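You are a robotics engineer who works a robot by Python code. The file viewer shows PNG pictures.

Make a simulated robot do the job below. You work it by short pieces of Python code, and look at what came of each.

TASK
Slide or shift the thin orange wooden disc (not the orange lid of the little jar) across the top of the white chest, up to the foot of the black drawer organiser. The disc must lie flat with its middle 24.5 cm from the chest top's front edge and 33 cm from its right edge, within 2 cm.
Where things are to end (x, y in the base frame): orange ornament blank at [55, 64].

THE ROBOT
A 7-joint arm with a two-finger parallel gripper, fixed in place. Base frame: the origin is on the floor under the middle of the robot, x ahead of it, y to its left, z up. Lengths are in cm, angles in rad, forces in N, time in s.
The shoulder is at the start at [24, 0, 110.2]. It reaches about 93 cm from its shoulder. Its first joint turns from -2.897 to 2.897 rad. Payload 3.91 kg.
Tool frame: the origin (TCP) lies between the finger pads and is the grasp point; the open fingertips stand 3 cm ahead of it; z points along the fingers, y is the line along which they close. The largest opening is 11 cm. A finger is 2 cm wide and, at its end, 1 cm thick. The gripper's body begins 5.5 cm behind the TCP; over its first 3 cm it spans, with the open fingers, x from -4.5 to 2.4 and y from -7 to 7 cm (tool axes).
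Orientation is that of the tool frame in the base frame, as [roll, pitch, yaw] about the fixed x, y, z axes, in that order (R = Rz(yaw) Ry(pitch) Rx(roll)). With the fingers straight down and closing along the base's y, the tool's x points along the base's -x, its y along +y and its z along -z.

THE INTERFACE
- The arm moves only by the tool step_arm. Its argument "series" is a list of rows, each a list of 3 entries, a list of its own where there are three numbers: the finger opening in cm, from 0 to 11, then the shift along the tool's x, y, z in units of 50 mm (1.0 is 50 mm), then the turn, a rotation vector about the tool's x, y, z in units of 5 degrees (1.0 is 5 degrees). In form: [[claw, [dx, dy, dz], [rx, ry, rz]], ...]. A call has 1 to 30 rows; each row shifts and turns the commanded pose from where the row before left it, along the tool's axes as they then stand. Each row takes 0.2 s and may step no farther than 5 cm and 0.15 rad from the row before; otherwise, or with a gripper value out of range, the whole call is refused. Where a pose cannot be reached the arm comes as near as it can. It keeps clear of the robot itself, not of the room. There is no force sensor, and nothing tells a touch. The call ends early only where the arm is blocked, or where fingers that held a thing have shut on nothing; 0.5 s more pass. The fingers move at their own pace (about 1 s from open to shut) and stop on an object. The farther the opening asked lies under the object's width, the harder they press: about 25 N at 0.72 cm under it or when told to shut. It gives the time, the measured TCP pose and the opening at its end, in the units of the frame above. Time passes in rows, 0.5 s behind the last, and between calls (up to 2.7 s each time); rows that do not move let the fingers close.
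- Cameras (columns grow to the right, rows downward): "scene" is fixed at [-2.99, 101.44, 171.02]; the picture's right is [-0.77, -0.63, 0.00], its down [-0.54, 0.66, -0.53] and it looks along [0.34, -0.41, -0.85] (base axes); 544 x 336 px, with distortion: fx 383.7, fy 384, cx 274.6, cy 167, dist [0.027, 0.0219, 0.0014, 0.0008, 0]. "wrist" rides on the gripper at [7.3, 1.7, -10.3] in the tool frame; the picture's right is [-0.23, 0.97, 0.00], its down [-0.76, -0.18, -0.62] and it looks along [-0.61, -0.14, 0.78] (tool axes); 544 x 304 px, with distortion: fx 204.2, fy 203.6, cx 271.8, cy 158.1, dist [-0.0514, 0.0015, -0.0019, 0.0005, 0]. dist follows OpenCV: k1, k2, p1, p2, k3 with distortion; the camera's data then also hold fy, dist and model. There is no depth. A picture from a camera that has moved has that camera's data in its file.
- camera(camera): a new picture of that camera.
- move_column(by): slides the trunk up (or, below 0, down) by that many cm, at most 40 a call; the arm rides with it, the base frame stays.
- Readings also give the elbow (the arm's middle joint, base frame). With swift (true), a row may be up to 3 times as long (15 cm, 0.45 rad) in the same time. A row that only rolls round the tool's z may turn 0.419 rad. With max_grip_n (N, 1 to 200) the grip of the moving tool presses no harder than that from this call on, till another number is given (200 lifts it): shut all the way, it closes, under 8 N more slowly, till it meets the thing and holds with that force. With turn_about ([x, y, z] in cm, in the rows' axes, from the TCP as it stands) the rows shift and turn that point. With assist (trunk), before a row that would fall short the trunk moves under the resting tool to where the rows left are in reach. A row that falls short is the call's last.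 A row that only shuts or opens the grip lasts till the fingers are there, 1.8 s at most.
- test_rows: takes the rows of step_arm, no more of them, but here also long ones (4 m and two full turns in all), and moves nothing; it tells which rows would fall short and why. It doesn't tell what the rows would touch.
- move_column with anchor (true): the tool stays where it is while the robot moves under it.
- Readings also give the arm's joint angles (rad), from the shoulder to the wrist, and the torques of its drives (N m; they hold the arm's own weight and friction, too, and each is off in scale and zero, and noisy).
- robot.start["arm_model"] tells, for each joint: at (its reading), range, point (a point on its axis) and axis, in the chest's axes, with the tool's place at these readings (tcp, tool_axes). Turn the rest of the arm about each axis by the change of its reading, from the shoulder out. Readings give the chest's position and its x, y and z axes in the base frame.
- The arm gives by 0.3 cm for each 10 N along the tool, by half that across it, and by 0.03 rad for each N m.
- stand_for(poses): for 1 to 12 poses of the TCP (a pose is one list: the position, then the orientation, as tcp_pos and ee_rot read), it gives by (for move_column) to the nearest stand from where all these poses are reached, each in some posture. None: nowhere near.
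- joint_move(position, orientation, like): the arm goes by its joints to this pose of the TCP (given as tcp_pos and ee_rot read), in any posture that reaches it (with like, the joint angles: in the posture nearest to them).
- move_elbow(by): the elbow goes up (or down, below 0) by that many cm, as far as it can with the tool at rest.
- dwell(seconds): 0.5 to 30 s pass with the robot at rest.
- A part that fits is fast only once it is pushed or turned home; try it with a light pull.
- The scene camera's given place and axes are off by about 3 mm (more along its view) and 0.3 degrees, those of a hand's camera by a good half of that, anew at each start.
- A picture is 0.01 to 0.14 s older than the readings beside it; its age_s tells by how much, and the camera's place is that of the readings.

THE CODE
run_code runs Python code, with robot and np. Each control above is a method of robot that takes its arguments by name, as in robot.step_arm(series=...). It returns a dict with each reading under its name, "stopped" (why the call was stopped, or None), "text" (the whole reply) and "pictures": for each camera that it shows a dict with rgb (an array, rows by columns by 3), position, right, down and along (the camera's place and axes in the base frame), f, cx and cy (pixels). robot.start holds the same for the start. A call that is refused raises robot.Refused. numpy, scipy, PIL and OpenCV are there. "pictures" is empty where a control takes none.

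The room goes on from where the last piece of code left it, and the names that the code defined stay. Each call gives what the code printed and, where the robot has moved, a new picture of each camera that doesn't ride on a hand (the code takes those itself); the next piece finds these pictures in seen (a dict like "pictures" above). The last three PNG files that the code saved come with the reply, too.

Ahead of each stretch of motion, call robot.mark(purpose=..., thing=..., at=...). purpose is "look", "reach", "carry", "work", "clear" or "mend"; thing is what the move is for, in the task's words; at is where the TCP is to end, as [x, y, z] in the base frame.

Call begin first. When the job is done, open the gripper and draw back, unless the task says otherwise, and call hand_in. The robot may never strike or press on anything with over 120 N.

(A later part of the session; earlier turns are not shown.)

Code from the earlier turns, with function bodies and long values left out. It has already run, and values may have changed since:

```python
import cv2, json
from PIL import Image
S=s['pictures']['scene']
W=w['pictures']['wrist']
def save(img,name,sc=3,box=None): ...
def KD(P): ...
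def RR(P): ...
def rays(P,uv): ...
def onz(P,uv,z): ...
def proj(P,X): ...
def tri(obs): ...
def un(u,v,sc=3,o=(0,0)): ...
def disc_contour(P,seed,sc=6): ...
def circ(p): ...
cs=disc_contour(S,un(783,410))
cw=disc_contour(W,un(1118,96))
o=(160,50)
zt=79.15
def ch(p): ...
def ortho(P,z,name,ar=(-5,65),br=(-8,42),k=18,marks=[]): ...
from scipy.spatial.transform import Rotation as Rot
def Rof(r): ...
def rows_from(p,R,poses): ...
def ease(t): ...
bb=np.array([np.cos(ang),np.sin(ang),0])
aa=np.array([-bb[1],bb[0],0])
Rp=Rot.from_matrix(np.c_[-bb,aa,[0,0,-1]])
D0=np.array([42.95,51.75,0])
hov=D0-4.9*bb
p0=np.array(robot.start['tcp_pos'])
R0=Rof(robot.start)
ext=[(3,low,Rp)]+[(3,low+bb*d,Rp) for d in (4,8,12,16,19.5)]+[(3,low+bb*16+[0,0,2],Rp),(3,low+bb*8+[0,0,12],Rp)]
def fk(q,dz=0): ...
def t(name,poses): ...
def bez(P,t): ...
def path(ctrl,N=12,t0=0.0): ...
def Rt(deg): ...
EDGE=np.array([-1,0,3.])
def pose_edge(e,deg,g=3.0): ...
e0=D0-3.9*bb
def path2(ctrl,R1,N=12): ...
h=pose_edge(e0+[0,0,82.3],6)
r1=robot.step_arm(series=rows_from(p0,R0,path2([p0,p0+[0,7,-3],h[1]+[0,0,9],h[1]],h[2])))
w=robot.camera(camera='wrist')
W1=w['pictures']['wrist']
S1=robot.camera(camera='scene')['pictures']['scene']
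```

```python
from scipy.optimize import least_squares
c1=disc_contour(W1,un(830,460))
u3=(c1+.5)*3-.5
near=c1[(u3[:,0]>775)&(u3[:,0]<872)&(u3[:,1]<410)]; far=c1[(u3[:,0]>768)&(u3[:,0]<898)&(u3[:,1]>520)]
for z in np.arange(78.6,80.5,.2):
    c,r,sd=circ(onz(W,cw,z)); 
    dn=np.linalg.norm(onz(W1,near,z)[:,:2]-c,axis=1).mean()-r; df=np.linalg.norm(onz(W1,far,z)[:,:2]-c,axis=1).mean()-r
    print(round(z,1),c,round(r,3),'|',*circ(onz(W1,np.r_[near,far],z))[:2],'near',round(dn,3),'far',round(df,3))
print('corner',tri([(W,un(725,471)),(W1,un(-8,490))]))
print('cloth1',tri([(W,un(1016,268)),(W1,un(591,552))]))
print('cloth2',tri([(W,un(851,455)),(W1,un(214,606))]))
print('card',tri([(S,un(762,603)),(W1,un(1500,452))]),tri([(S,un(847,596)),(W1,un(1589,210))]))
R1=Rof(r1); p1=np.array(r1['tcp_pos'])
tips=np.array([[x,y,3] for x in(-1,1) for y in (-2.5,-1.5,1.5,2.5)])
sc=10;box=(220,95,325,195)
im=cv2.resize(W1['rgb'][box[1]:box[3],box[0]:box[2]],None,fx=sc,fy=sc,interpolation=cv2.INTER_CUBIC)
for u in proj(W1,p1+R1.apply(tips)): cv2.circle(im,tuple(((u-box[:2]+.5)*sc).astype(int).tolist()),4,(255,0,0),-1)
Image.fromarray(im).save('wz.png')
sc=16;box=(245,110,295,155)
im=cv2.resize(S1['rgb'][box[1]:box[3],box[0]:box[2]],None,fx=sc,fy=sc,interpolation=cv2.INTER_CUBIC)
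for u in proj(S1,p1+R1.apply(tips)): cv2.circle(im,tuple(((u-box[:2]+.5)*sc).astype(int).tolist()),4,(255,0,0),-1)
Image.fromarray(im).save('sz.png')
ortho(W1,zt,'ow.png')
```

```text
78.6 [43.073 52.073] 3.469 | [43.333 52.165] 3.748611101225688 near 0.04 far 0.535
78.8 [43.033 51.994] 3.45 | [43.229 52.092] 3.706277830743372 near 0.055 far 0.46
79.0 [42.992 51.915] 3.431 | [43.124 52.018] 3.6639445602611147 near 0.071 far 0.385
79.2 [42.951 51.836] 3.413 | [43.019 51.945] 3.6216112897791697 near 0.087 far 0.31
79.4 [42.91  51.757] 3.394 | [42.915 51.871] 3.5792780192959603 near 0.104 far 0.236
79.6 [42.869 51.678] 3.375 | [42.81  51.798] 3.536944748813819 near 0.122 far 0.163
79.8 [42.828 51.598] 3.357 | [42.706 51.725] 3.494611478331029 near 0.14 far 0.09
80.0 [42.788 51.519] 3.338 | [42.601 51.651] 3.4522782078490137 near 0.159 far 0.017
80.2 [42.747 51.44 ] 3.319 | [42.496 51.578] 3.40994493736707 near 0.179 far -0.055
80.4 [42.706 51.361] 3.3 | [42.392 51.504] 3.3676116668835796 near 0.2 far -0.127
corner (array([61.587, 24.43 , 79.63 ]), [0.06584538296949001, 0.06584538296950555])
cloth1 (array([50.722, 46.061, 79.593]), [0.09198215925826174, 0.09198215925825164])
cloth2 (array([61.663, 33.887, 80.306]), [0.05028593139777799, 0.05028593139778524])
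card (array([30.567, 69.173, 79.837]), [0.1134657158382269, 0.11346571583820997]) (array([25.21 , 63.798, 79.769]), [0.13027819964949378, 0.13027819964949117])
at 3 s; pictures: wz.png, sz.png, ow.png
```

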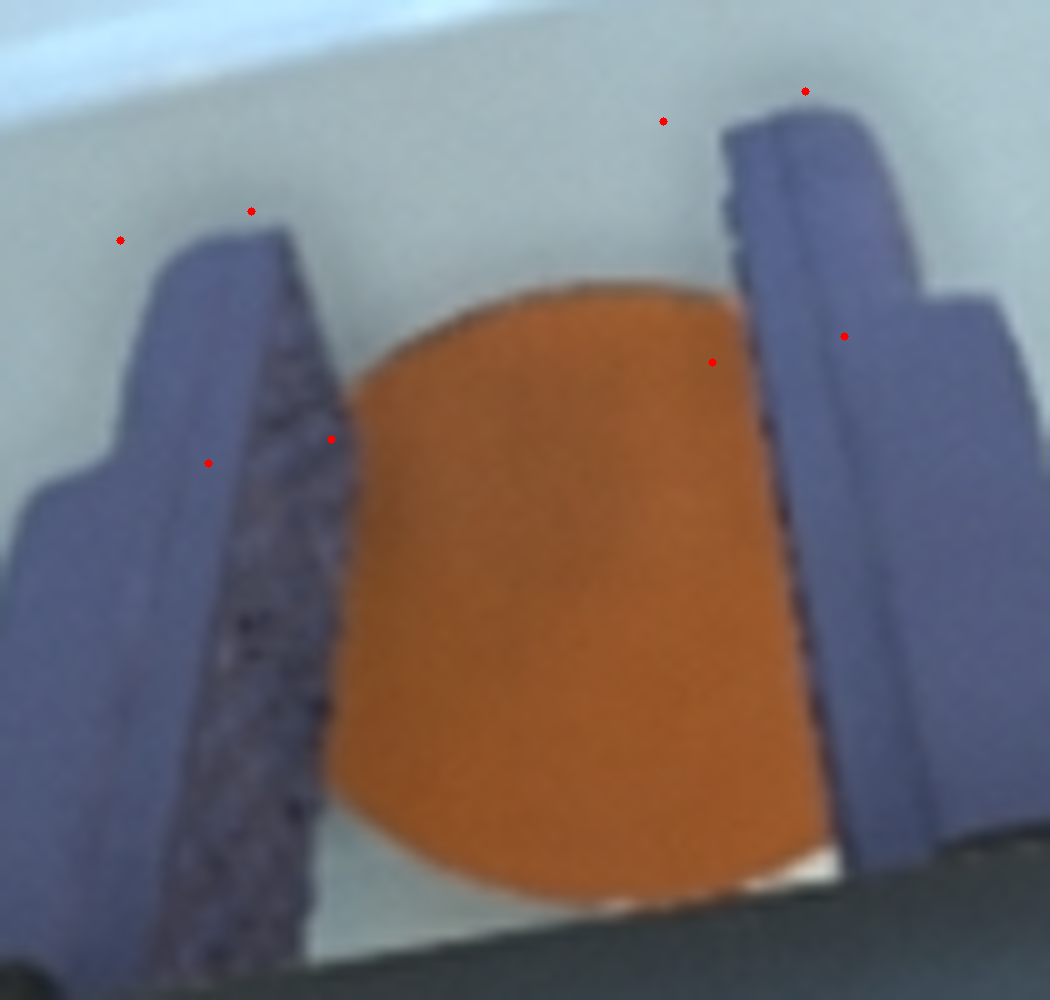

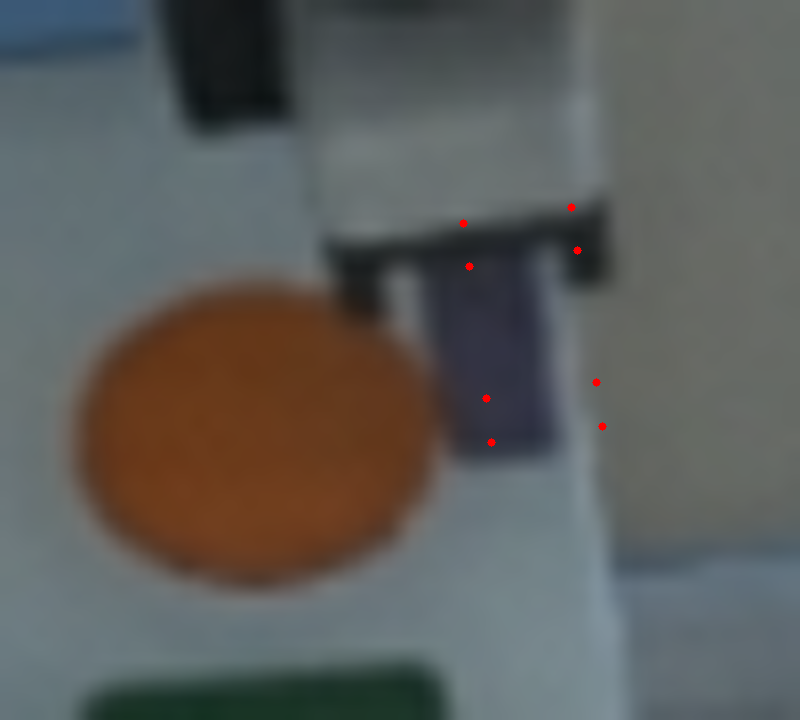

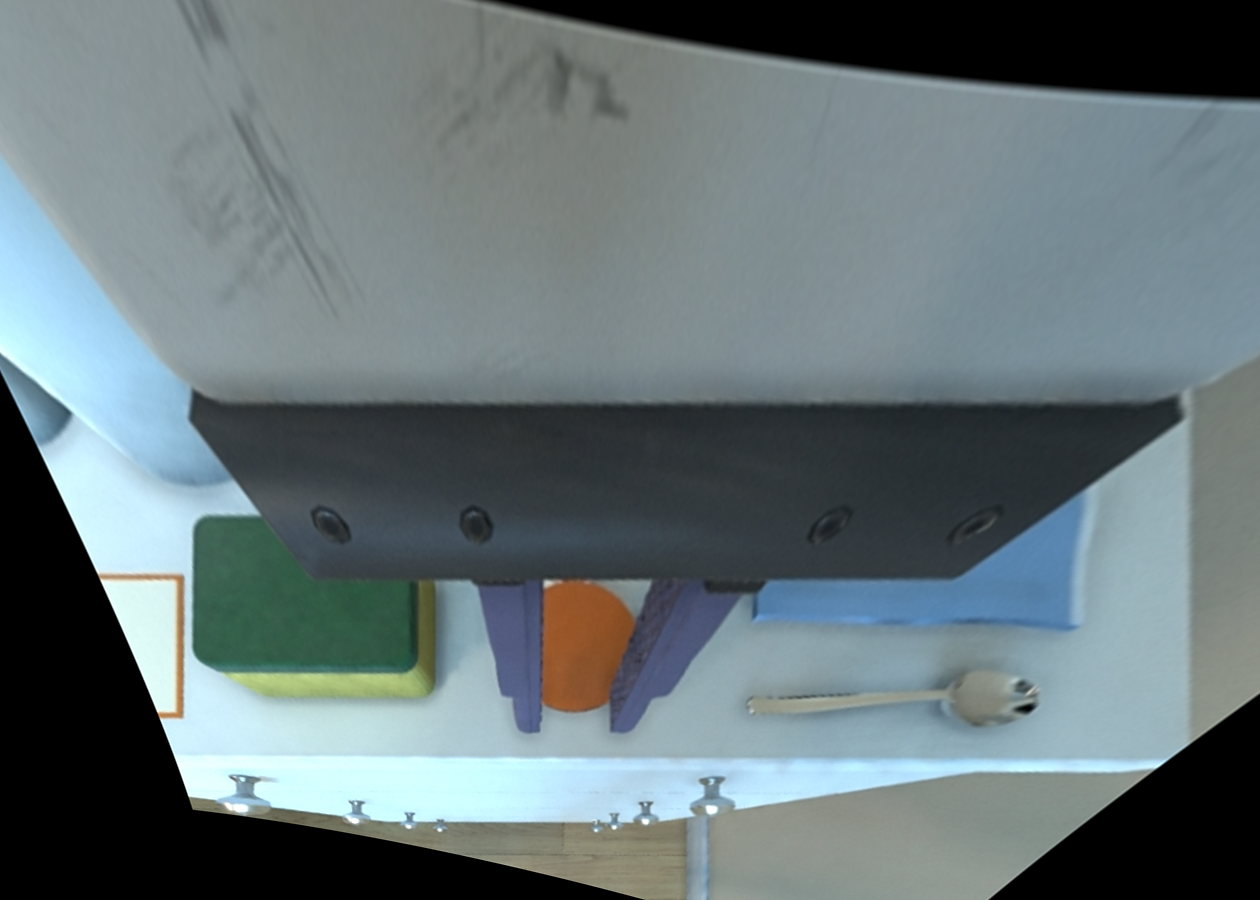

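```python
def tiles(items,name,h=12,sc=14,cols=4):
    T=[]
    for lab,P,uv in items:
        u,v=int(round(uv[0])),int(round(uv[1])); pad=cv2.copyMakeBorder(P['rgb'],20,20,20,20,cv2.BORDER_CONSTANT)
        im=pad[v+20-h:v+21+h,u+20-h:u+21+h].astype(np.float32); lo,hi=np.percentile(im,(1,99.5)); im=np.clip((im-lo)/(hi-lo)*235+10,0,255).astype(np.uint8)
        im=cv2.resize(im,None,fx=sc,fy=sc,interpolation=cv2.INTER_CUBIC)
        c=(int((uv[0]-u+h+.5)*sc),int((uv[1]-v+h+.5)*sc)); cv2.circle(im,c,3,(255,0,0),-1); cv2.putText(im,lab,(4,16),0,.5,(255,255,0),1); T.append(im)
    while len(T)%cols: T.append(T[0]*0)
    Image.fromarray(np.vstack([np.hstack(T[i:i+cols]) for i in range(0,len(T),cols)])).save(name)
ob=(220,95)
it=[('W Lr',W,un(594,387)),('W Lf',W,un(625,446)),('W Rr',W,un(1051,288)),('W Rf',W,un(1053,358)),
('W1 Lr',W1,un(287,226,10,ob)),('W1 Lf',W1,un(358,432,10,ob)),('W1 Rr',W1,un(722,133,10,ob)),('S fing',S,un(850,185)),
('S cl1',S,un(655,438,7,o)),('W cl1',W,un(1016,268)),('W1 cl1',W1,un(591,552)),('S cl2',S,un(637,162,7,o)),]
it2=[('W cl2',W,un(851,455)),('W1 cl2',W1,un(214,606)),('S ca1',S,un(762,603)),('W1 ca1',W1,un(1500,452)),('S ca2',S,un(847,596)),('W1 ca2',W1,un(1589,210)),('S FR',S,un(775,60,7,o)),('W FR',W,un(725,471)),('W1 FR',W1,un(-8,490)),('S org',S,un(184,856,7,o)),('W org',W,un(1497,180)),('S FL',S,un(914,903))]
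tiles(it,'t1.png');tiles(it2,'t2.png')
```

```text
at 3 s; pictures: t1.png, t2.png
```

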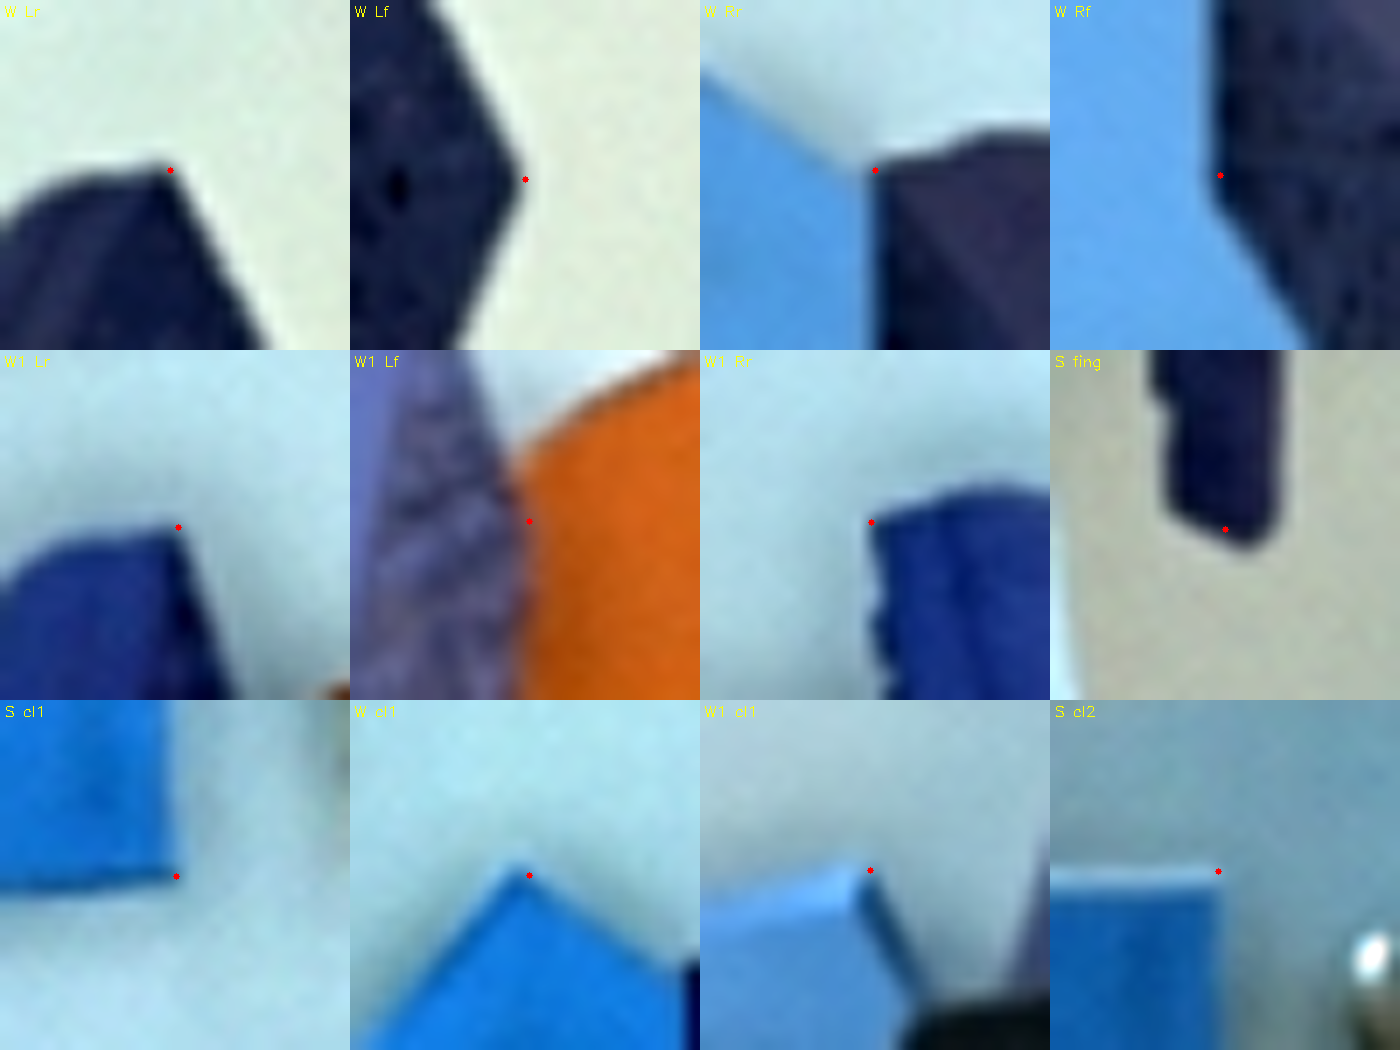

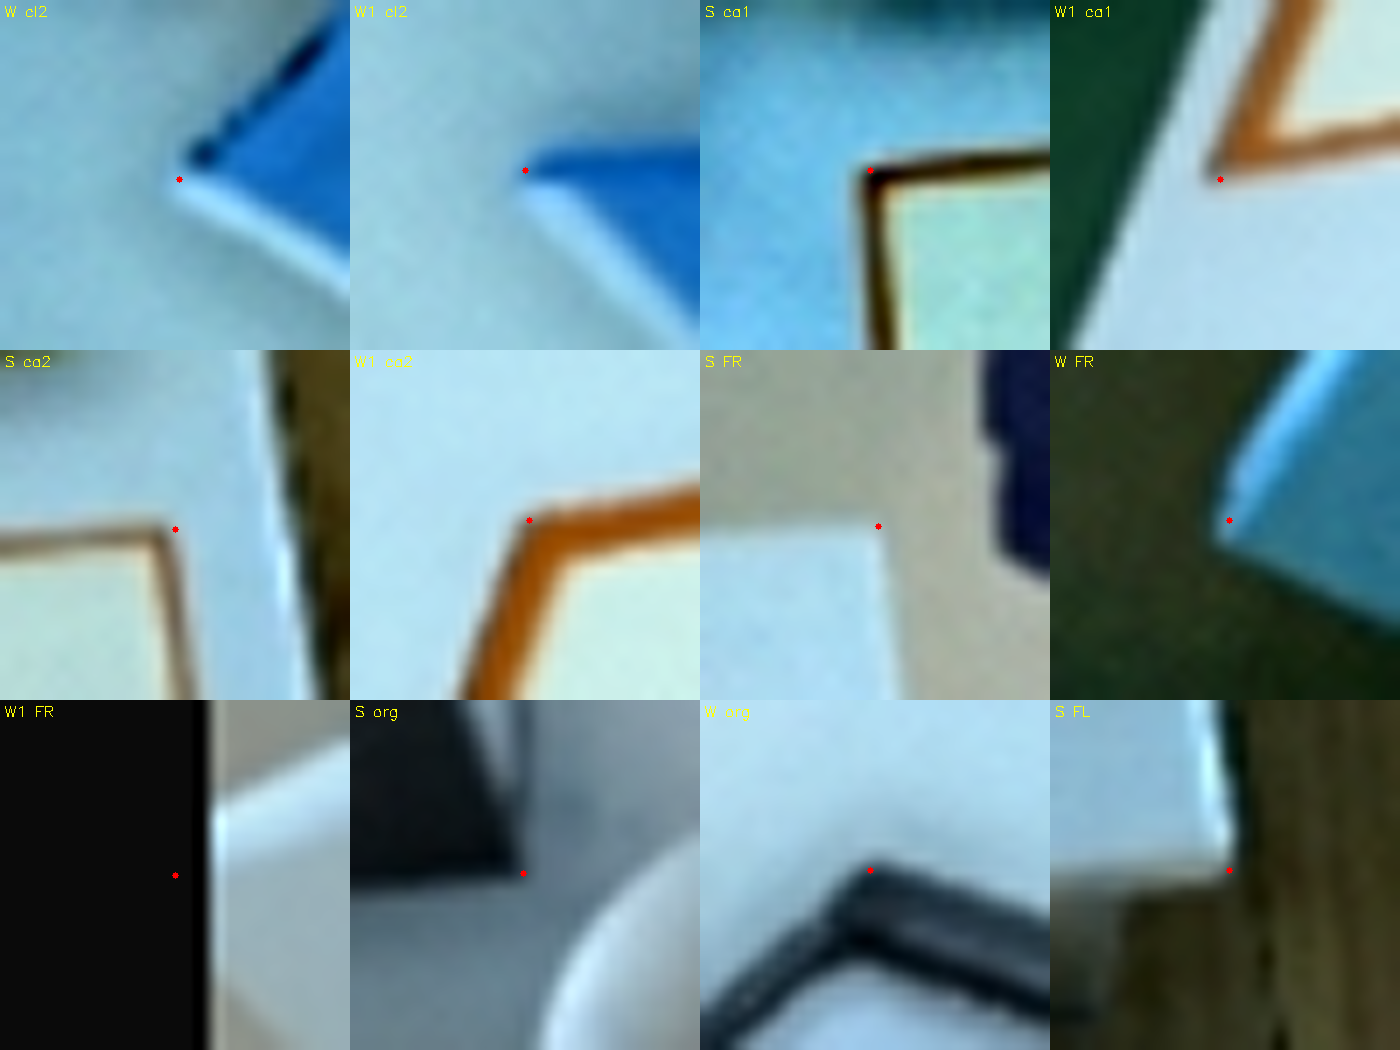

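```python
O={l:(P,np.array(uv)) for l,P,uv in it+it2}
adj={'W Lr':(0,-8),'W Lf':(2,-3),'W Rr':(-3,-5),'W Rf':(-8,18),'W1 Lr':(2,-5),'W1 Lf':(5,15),'W1 Rr':(-3,0),'W cl1':(-8,-12),'W1 cl1':(-3,-10),'W cl2':(-8,5),'W1 cl2':(-10,3),'S ca1':(-8,-4),'W1 ca1':(-14,2),'S ca2':(-5,0),'W1 ca2':(-5,-3),'S FR':(2,-6),'W FR':(-12,20),'W1 FR':(0,8),'W org':(0,-10)}
for k,d in adj.items(): O[k]=(O[k][0],O[k][1]+np.array(d)/14)
def corr(P,x):
    Q=dict(P); M=RR(P); Q['position']=P['position']+x[:3]@M; M2=Rot.from_rotvec(x[3:6]).as_matrix()@M
    Q['right'],Q['down'],Q['along']=M2; return Q
def model(x,verbose=False):
    xs,xw=x[0:6],x[6:12]; z,th,cx,cy,r,hw,ins,tz=x[12:20]; pts=x[20:38].reshape(6,3); eb=x[38]
    C={'S':corr(S,xs),'W':corr(corr(W,xw),x[39:45]),'W1':corr(W1,xw)}; Wt=corr(W,xw)
    res=[xs/[.3,.3,.5,.005,.005,.005],xw/[.18,.18,.28,.003,.003,.003],[(th-.3)/.1,(hw-.97)/.05,ins/.07,(tz-2.98)/.04,eb/.3],x[39:45]/[.04,.04,.04,.0015,.0015,.0015]]
    for k,(xx,sg) in {'Lr':(1,-1),'Lf':(-1,-1),'Rr':(1,1),'Rf':(-1,1)}.items():
        for c,cam,p,R,g in (('W',Wt,p0,R0,11.0),('W1',C['W1'],p1,R1,3.0)):
            if f'{c} {k}' in O: res.append((proj(cam,p+R.apply([xx*hw,sg*(g/2+ins),tz]))[0]-O[f'{c} {k}'][1])/.8)
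    res.append((proj(C['S'],p1+R1.apply([0,2.3,2.95]))[0]-un(505,461,16,(245,110)))/.6)
    res.append((proj(C['S'],p0+R0.apply([0,6.3,2.95]))[0]-O['S fing'][1]-[-.8,.5])/.9)
    for i,(k,dz,sz) in enumerate((('cl1',.1,.2),('cl2',.4,.3),('ca1',.04,.03),('ca2',.04,.03),('FR',0,.05),('org',.05,.1))):
        for c in C:
            if f'{c} {k}' in O: res.append((proj(C[c],pts[i])[0]-O[f'{c} {k}'][1])/(1. if k[:2]=='cl' or (c,k)==('W1','FR') else .6))
        res.append([(pts[i,2]-z-dz)/sz])
    for c,ct in (('S',cs),('W',cw),('W1',np.r_[near,far])):
        ct=ct[np.linspace(0,len(ct)-1,24).astype(int)]
        d=np.minimum(*[np.linalg.norm(onz(C[c],ct,zz)[:,:2]-[cx,cy],axis=1)-r for zz in (z,z+th)])
        px=np.linalg.norm(C[c]['position']-[cx,cy,z])/C[c]['f']; res.append((d/px-eb)/.5)
    if verbose: [print(np.array(q)) for q in res[:-3]]
    return np.concatenate(res)
x0=np.r_[np.zeros(12),79.6,.3,42.8,51.6,3.4,1,0,3,50.7,46,79.7,61.7,33.9,80,30.5,69.2,79.7,25.2,63.8,79.7,61.6,24.4,79.6,51.3,74.3,79.6,0,np.zeros(6)]
sol=least_squares(model,x0,x_scale='jac',loss='soft_l1',f_scale=2); X=sol.x; sd=np.sqrt(np.diag(np.linalg.inv(sol.jac.T@sol.jac)))
model(X,True); print(sol.cost); print(X[:12]); print(X[12:20],sd[12:20]); print(X[20:38].reshape(6,3),X[38])
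Sc=corr(S,X[:6]); zt=X[12]
FR=X[32:35].copy(); FL=onz(Sc,[un(914,903)],zt)[0]; BL=onz(Sc,[un(328,968)],zt)[0]
e=FL-FR;e[2]=0; a=e/np.linalg.norm(e); b=np.array([a[1],-a[0],0]); print(np.linalg.norm(e),np.degrees(np.arctan2(b[1],b[0])),ch(BL))
print('goal',ch([55,64]),'disc',ch(X[14:16]),'org',ch(X[35:37]),'goal by words',FR+33*a+24.5*b)
```

```text
[ 0.473 -0.717 -0.034 -0.51  -0.867 -0.271]
[-1.7    0.089 -0.673  0.102  0.525 -0.399]
[ 0.041 -0.073  1.266  0.003 -2.124]
[ 0.681  0.344 -0.006  0.401 -1.07  -0.454]
[-0.101  0.561]
[ 0.091 -0.142]
[0.027 0.685]
[ 0.121 -0.526]
[-0.344  0.461]
[ 0.088 -0.665]
[-0.602  0.172]
[ 0.506 -0.996]
[ 0.348 -0.722]
[0.448 0.266]
[-0.632  0.126]
[0.308 0.327]
[0.046]
[ 0.875 -0.126]
[-0.24   0.492]
[0.382 0.044]
[0.218]
[-0.271  0.193]
[-0.086 -0.16 ]
[0.093]
[-0.47  -0.537]
[ 0.15  -0.068]
[-0.124]
[-0.807  1.21 ]
[1.286 0.026]
[-1.996 -0.241]
[-0.315]
[-0.053 -0.043]
[-0.014 -0.041]
[0.002]
15.052122071987775
[ 0.142 -0.215 -0.017 -0.003 -0.004 -0.001 -0.306  0.016 -0.188  0.
  0.002 -0.001]
[80.039  0.304 42.686 51.285  3.415  0.966  0.089  2.98 ] [0.148 0.073 0.072 0.054 0.048 0.024 0.035 0.039]
[[50.331 45.623 80.148]
 [61.761 33.462 80.504]
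 [30.69  68.592 80.082]
 [25.314 63.234 80.075]
 [61.635 24.066 80.023]
 [50.923 73.646 80.089]] -0.6372892961973136
80.08558447997957 45.21676949090888 [79.943 43.682]
goal [32.84 23.67] disc [32.624  5.971] org [42.529 27.645] goal by words [55.471 64.701 80.023]
at 3 s; pictures: none, as the robot has not moved
```

```python
D=np.array([X[14],X[15],0]); eA=p1+R1.apply(EDGE); eB=D-3.65*bb+[0,0,80.12]
poses=[pose_edge(bez([eA,[eB[0],eB[1],81.2],eB],s),6) for s in (.3,.7,.93,1)]
rw=rows_from(p1,R1,poses); tx=robot.test_rows(series=rw)['text']; print(tx)
if tx.startswith('every'):
    robot.mark(purpose='reach',thing='thin orange wooden disc',at=[round(float(x),1) for x in poses[-1][1]])
    r2=robot.step_arm(series=rw); print(poses[-1][1]); print(r2['text'])
    p2=np.array(r2['tcp_pos']);R2=Rof(r2); print('edge',p2+R2.apply(EDGE))
    W2=robot.camera(camera='wrist')['pictures']['wrist']; S2=robot.camera(camera='scene')['pictures']['scene']
    save(W2['rgb'],'w.png',3); save(W2['rgb'],'wz.png',10,(220,95,325,195))
```

```text
every row is in reach
[39.629 48.217 83.208]
t: 4.0
tcp_pos: [39.82, 48.26, 83.17]
ee_rot: [-3.138, -0.104, -2.352]
opening: 3.0
joint angles: [-2.063, 1.138, 1.344, 1.689, -1.19, -1.925, -0.321]
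joint torques: [0.54, 15.33, -8.53, 4.57, 0.1, 0.06, 0.08]
elbow: [11.51, 30.75, 95.79]
joints allow a turn about the tool's z of: [0.175, -2.618]
trunk travel left (down, up): [-61.7, 6.6]
chest position: [13.9, -0.05, 110.23]
chest axes: [[1.0, 0.0, 0.0001], [0.0, 1.0, 0.0001], [-0.0001, -0.0001, 1.0]]
edge [40.309 48.738 80.082]
at 4 s; pictures: scene, w.png, wz.png
```

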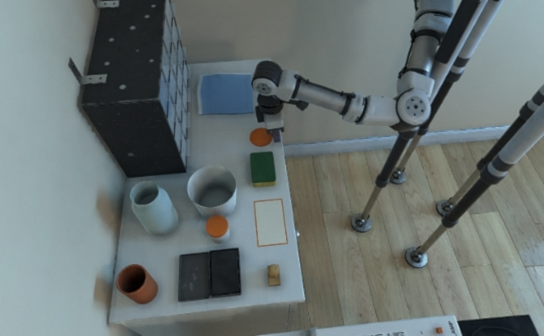

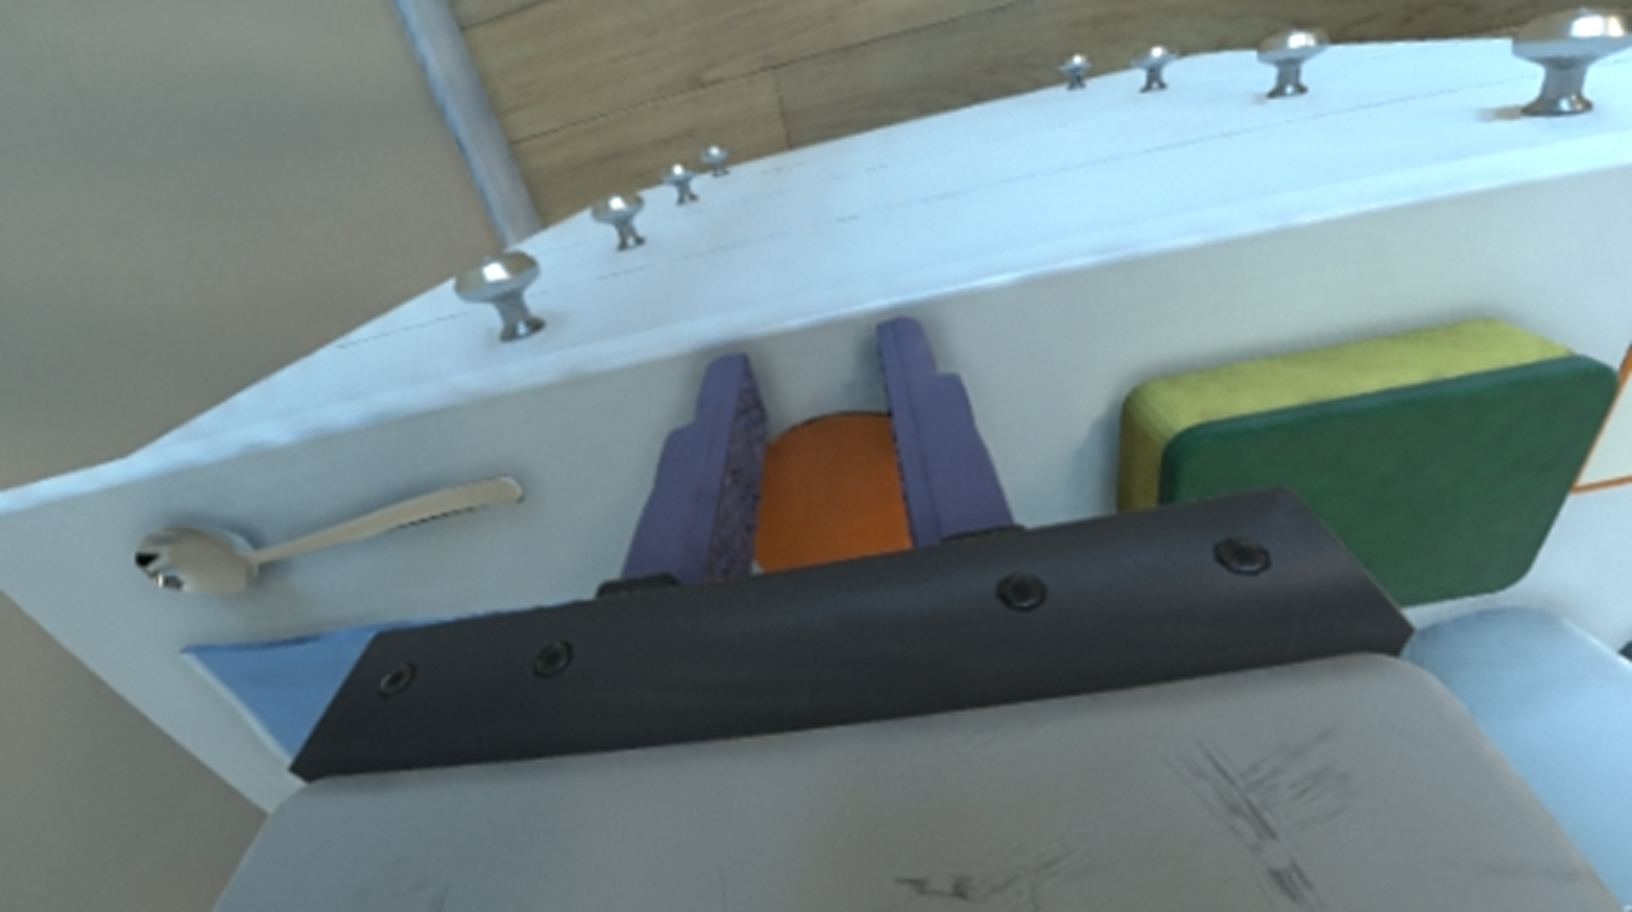

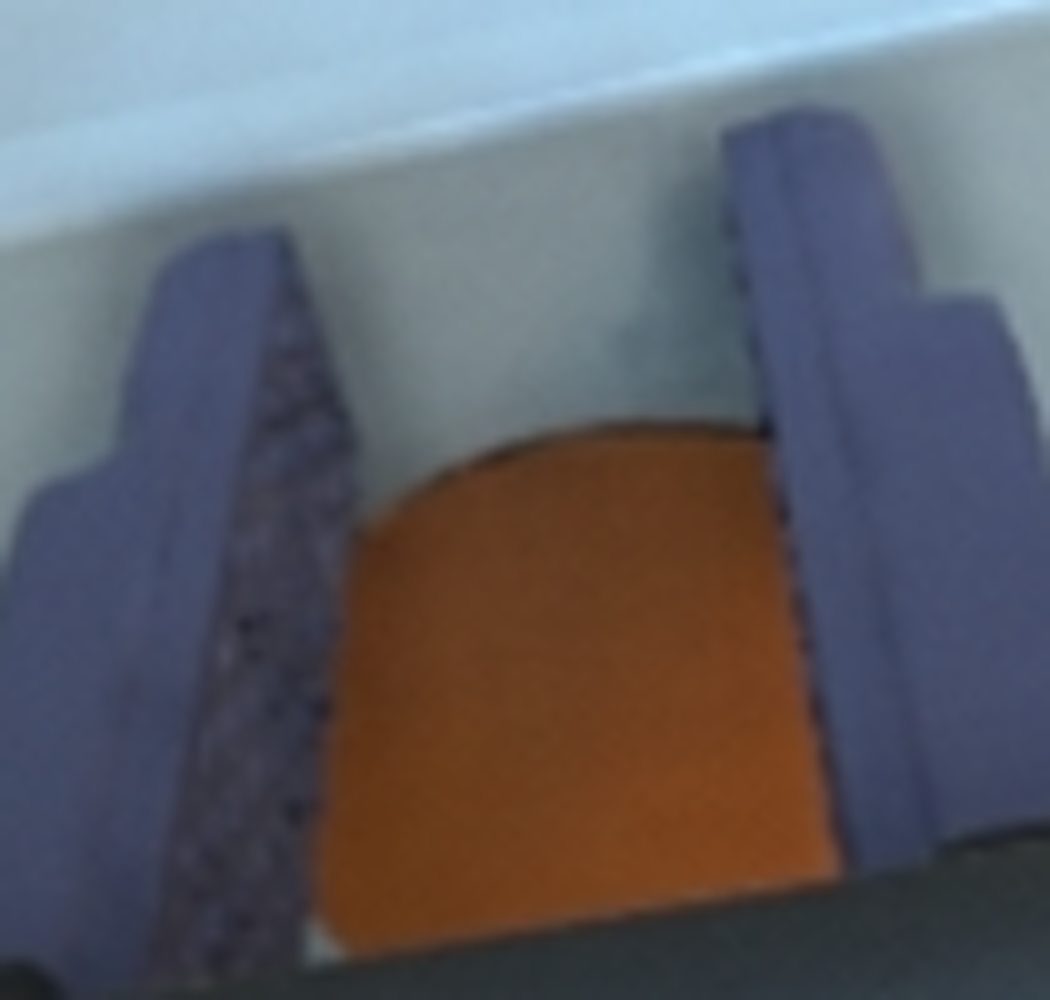

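```python
S2c=corr(S2,X[:6]); sc=9; box=(235,45,325,155)
im=cv2.resize(S2['rgb'][box[1]:box[3],box[0]:box[2]],None,fx=sc,fy=sc,interpolation=cv2.INTER_CUBIC)
im=np.clip(255*(im/255.)**.7,0,255).astype(np.uint8)
for u in proj(S2c,p2+R2.apply([[-4.5,0,-z] for z in np.arange(5.5,25,1.5)])): cv2.circle(im,tuple(((u-box[:2]+.5)*sc).astype(int).tolist()),3,(255,0,0),-1)
Image.fromarray(im).save('sz.png')
Wc=corr(corr(W,X[6:12]),X[39:45])
for su,wu in (((209,760),(1408,309)),((211,640),(1408,309)),((209,760),(1503,226))):
    q,er=tri([(Sc,un(*su,7,o)),(Wc,un(*wu))]); print(ch(q),q[2],er)
W2c=corr(W2,X[6:12]); c2=disc_contour(W2,un(830,490)); u3=(c2+.5)*3-.5
n2=c2[(u3[:,0]>778)&(u3[:,0]<880)&(u3[:,1]<450)]
for z in (79.7,79.85,80,80.15,80.3): print(z,np.linalg.norm(onz(W2c,n2,z)[:,:2]-D[:2],axis=1).mean(),np.linalg.norm(onz(corr(W1,X[6:12]),near,z)[:,:2]-D[:2],axis=1).mean())
G=FR+32.9*a+24.0*b; print(G)
```

```text
[36.17  28.137] 80.43372425992435 [2.17907868993513, 2.179078689935116]
[34.54  26.245] 83.95747077805515 [0.40365429461577795, 0.4036542946157754]
[40.199 26.314] 83.76833991180631 [0.4132735677973162, 0.41327356779732355]
79.7 3.063872730972176 3.2187469093234644
79.85 3.134025878067356 3.278056060618986
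80 3.204571583236532 3.337616138303659
80.15 3.2754876702517115 3.3974152561146904
80.3 3.346753370869177 3.457442164582658
[55.19  64.276 80.023]
at 4 s; pictures: sz.png
```

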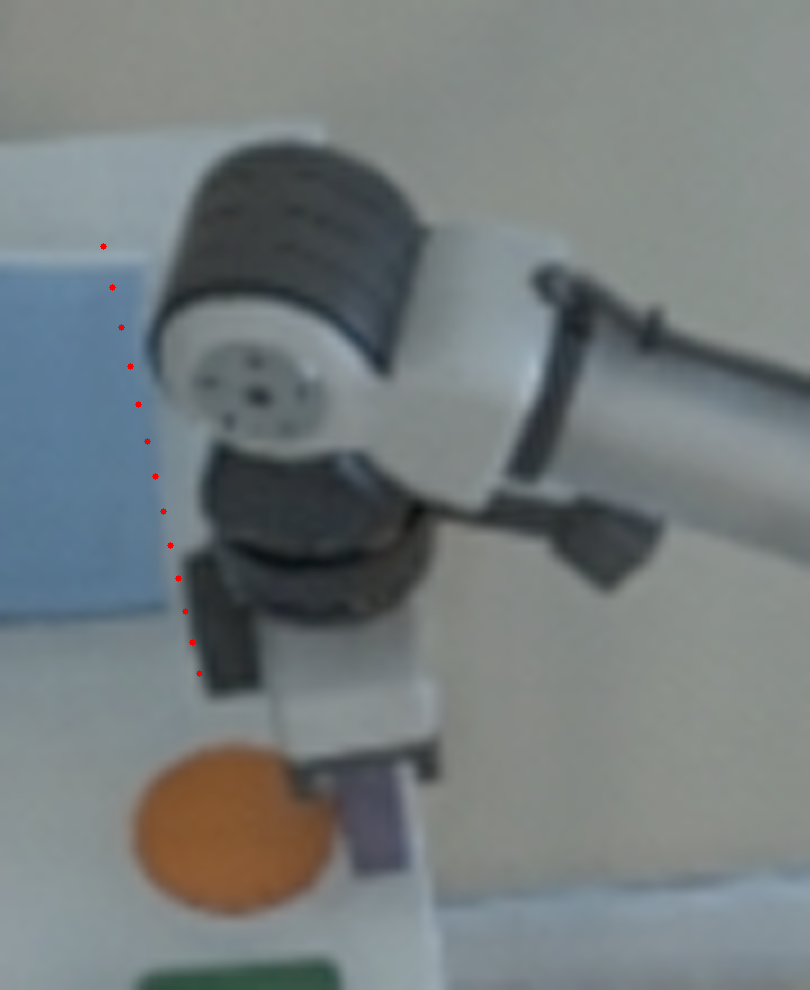

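```python
eS=p2+R2.apply(EDGE); eE=G-3.04*bb; eE[2]=80.08
def pushpose(s): return pose_edge(eS+(eE-eS)*s,6-5.7*s)
ss=np.cumsum([.4,.7,1,1.2,1.2,1.2,1.1,.7])/np.linalg.norm(eE-eS)
poses=[pushpose(s) for s in ss]
tx=robot.test_rows(series=rows_from(p2,R2,poses+[pushpose(s) for s in (.6,.8,1)]))['text']; print(tx)
if tx.startswith('every'):
    robot.mark(purpose='work',thing='thin orange wooden disc',at=[round(float(x),1) for x in pushpose(1)[1]])
    r3=robot.step_arm(series=rows_from(p2,R2,poses)); print(poses[-1][1]); print(r3['text'])
    p3=np.array(r3['tcp_pos']);R3=Rof(r3); print('edge',p3+R3.apply(EDGE))
    W3=robot.camera(camera='wrist')['pictures']['wrist']; S3=robot.camera(camera='scene')['pictures']['scene']
    save(W3['rgb'],'w.png',3); save(W3['rgb'],'wz.png',10,(220,95,325,195)); save(S3['rgb'],'sz.png',6,(160,40,330,200))
```

```text
every row is in reach
[44.91  53.601 83.14 ]
t: 6.1
tcp_pos: [44.84, 53.62, 83.22]
ee_rot: [3.136, -0.066, -2.362]
opening: 3.0
joint angles: [-1.894, 1.278, 1.398, 1.424, -1.267, -1.756, -0.269]
joint torques: [0.37, 16.6, -9.13, 3.61, 0.18, 0.17, 0.02]
elbow: [16.3, 33.95, 100.46]
joints allow a turn about the tool's z of: [3.316, -2.793]
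trunk travel left (down, up): [-61.7, 6.6]
chest position: [13.95, -0.1, 110.28]
chest axes: [[1.0, 0.0, -0.0001], [0.0, 1.0, 0.0], [0.0001, 0.0, 1.0]]
edge [45.397 54.194 80.161]
at 6 s; pictures: scene, w.png, wz.png, sz.png
```

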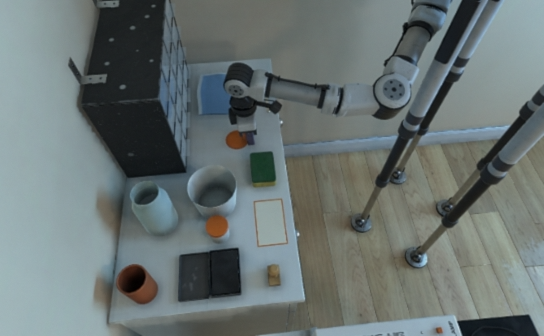

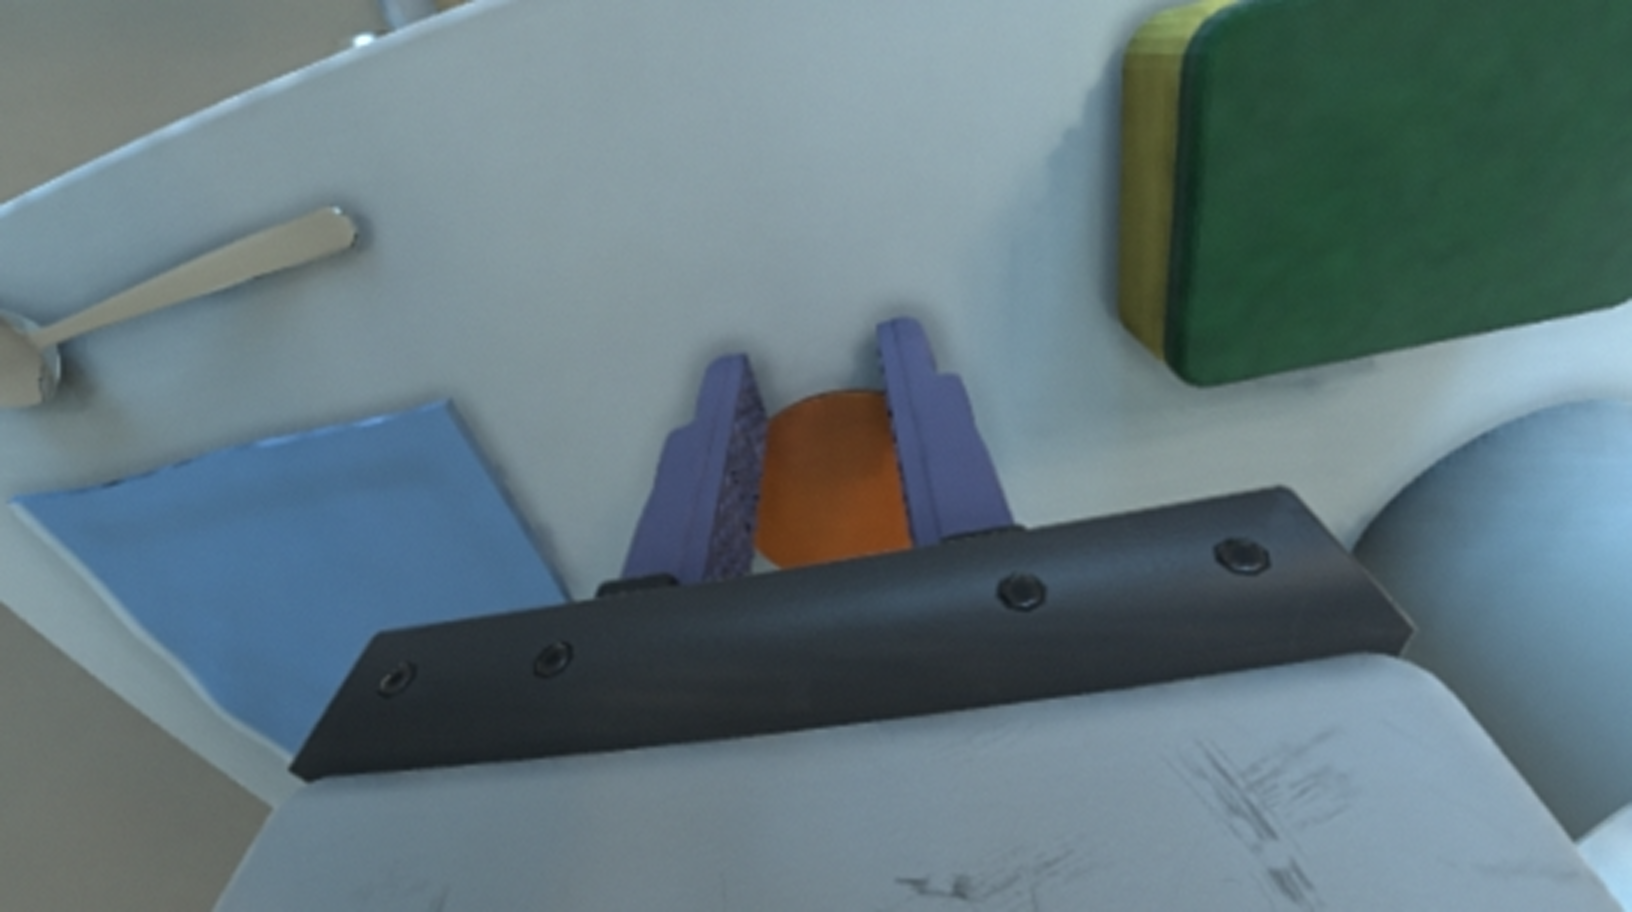

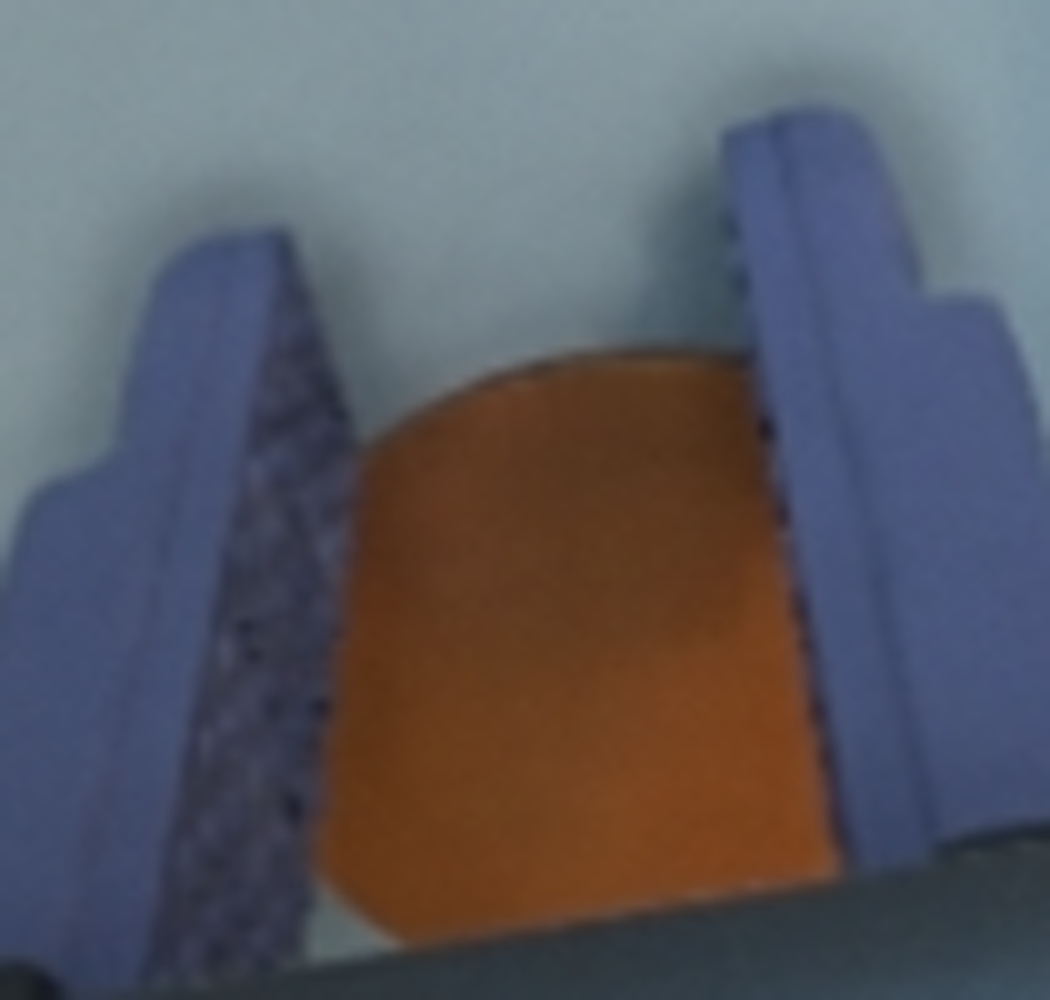

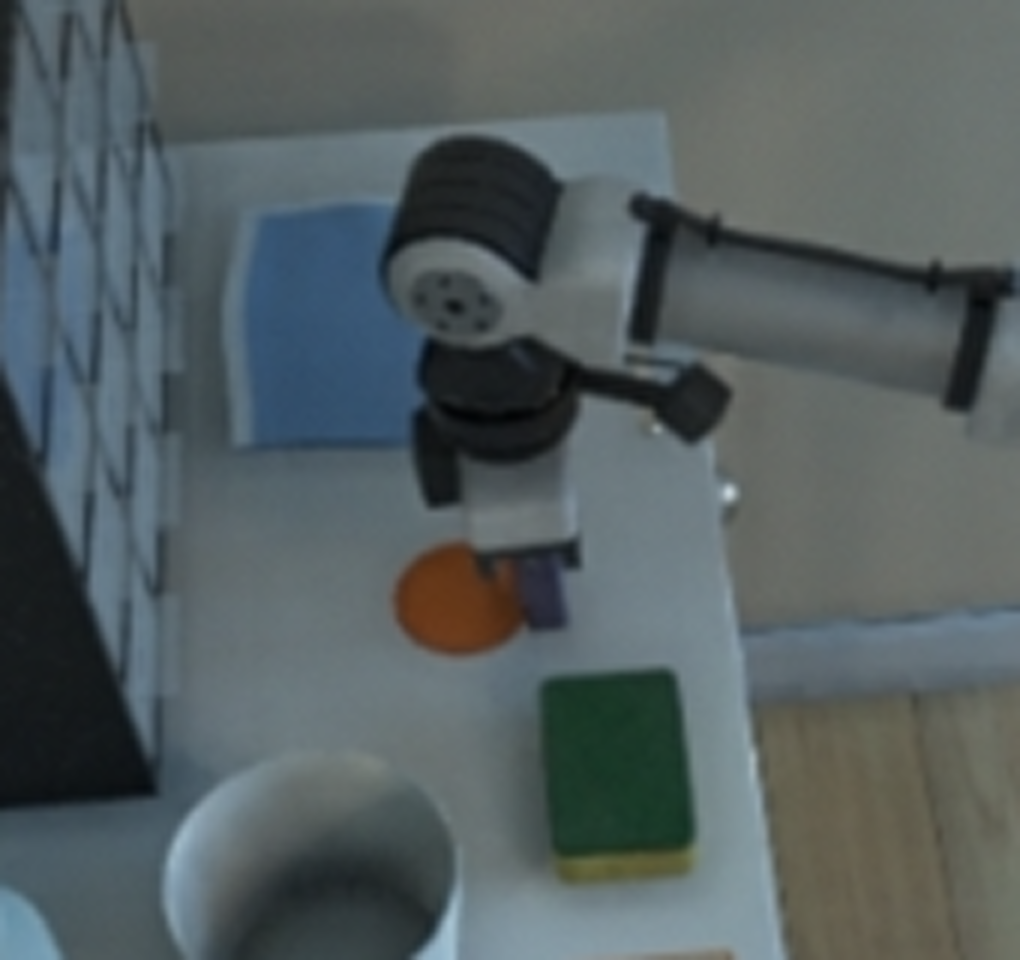

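```python
e3=p3+R3.apply(EDGE); eE[2]=80.1
st=np.cumsum([.5,.9,1.2,1.3,1.3,1.3,1.3,1.2,1,.7,.4]); st/=st[-1]
poses=[pose_edge(e3+(eE-e3)*s,3.8-3.5*s) for s in st]
robot.mark(purpose='work',thing='thin orange wooden disc',at=[round(float(x),1) for x in poses[-1][1]])
r4=robot.step_arm(series=rows_from(p3,R3,poses)); print(poses[-1][1]); print(r4['text'])
p4=np.array(r4['tcp_pos']);R4=Rof(r4); print('edge',p4+R4.apply(EDGE))
W4=robot.camera(camera='wrist')['pictures']['wrist']; S4=robot.camera(camera='scene')['pictures']['scene']
save(W4['rgb'],'w.png',3); save(S4['rgb'],'sz.png',6,(150,40,320,200)); ortho(corr(S4,X[:6]),80.2,'os.png',marks=[(G,3.4)])
```

```text
[52.349 61.425 83.105]
t: 8.8
tcp_pos: [52.44, 61.4, 83.02]
ee_rot: [-3.138, -0.011, -2.353]
opening: 3.0
joint angles: [-1.562, 1.347, 1.319, 0.874, -1.243, -1.627, -0.066]
joint torques: [0.4, 20.46, -7.49, 3.02, 0.15, 0.14, 0.16]
elbow: [27.63, 35.25, 103.21]
joints allow a turn about the tool's z of: [2.967, -2.967]
trunk travel left (down, up): [-61.7, 6.6]
chest position: [13.93, -0.1, 110.29]
chest axes: [[1.0, 0.0, 0.0001], [0.0, 1.0, 0.0], [-0.0001, 0.0, 1.0]]
edge [53.129 62.078 80.009]
at 9 s; pictures: scene, w.png, sz.png, os.png
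```

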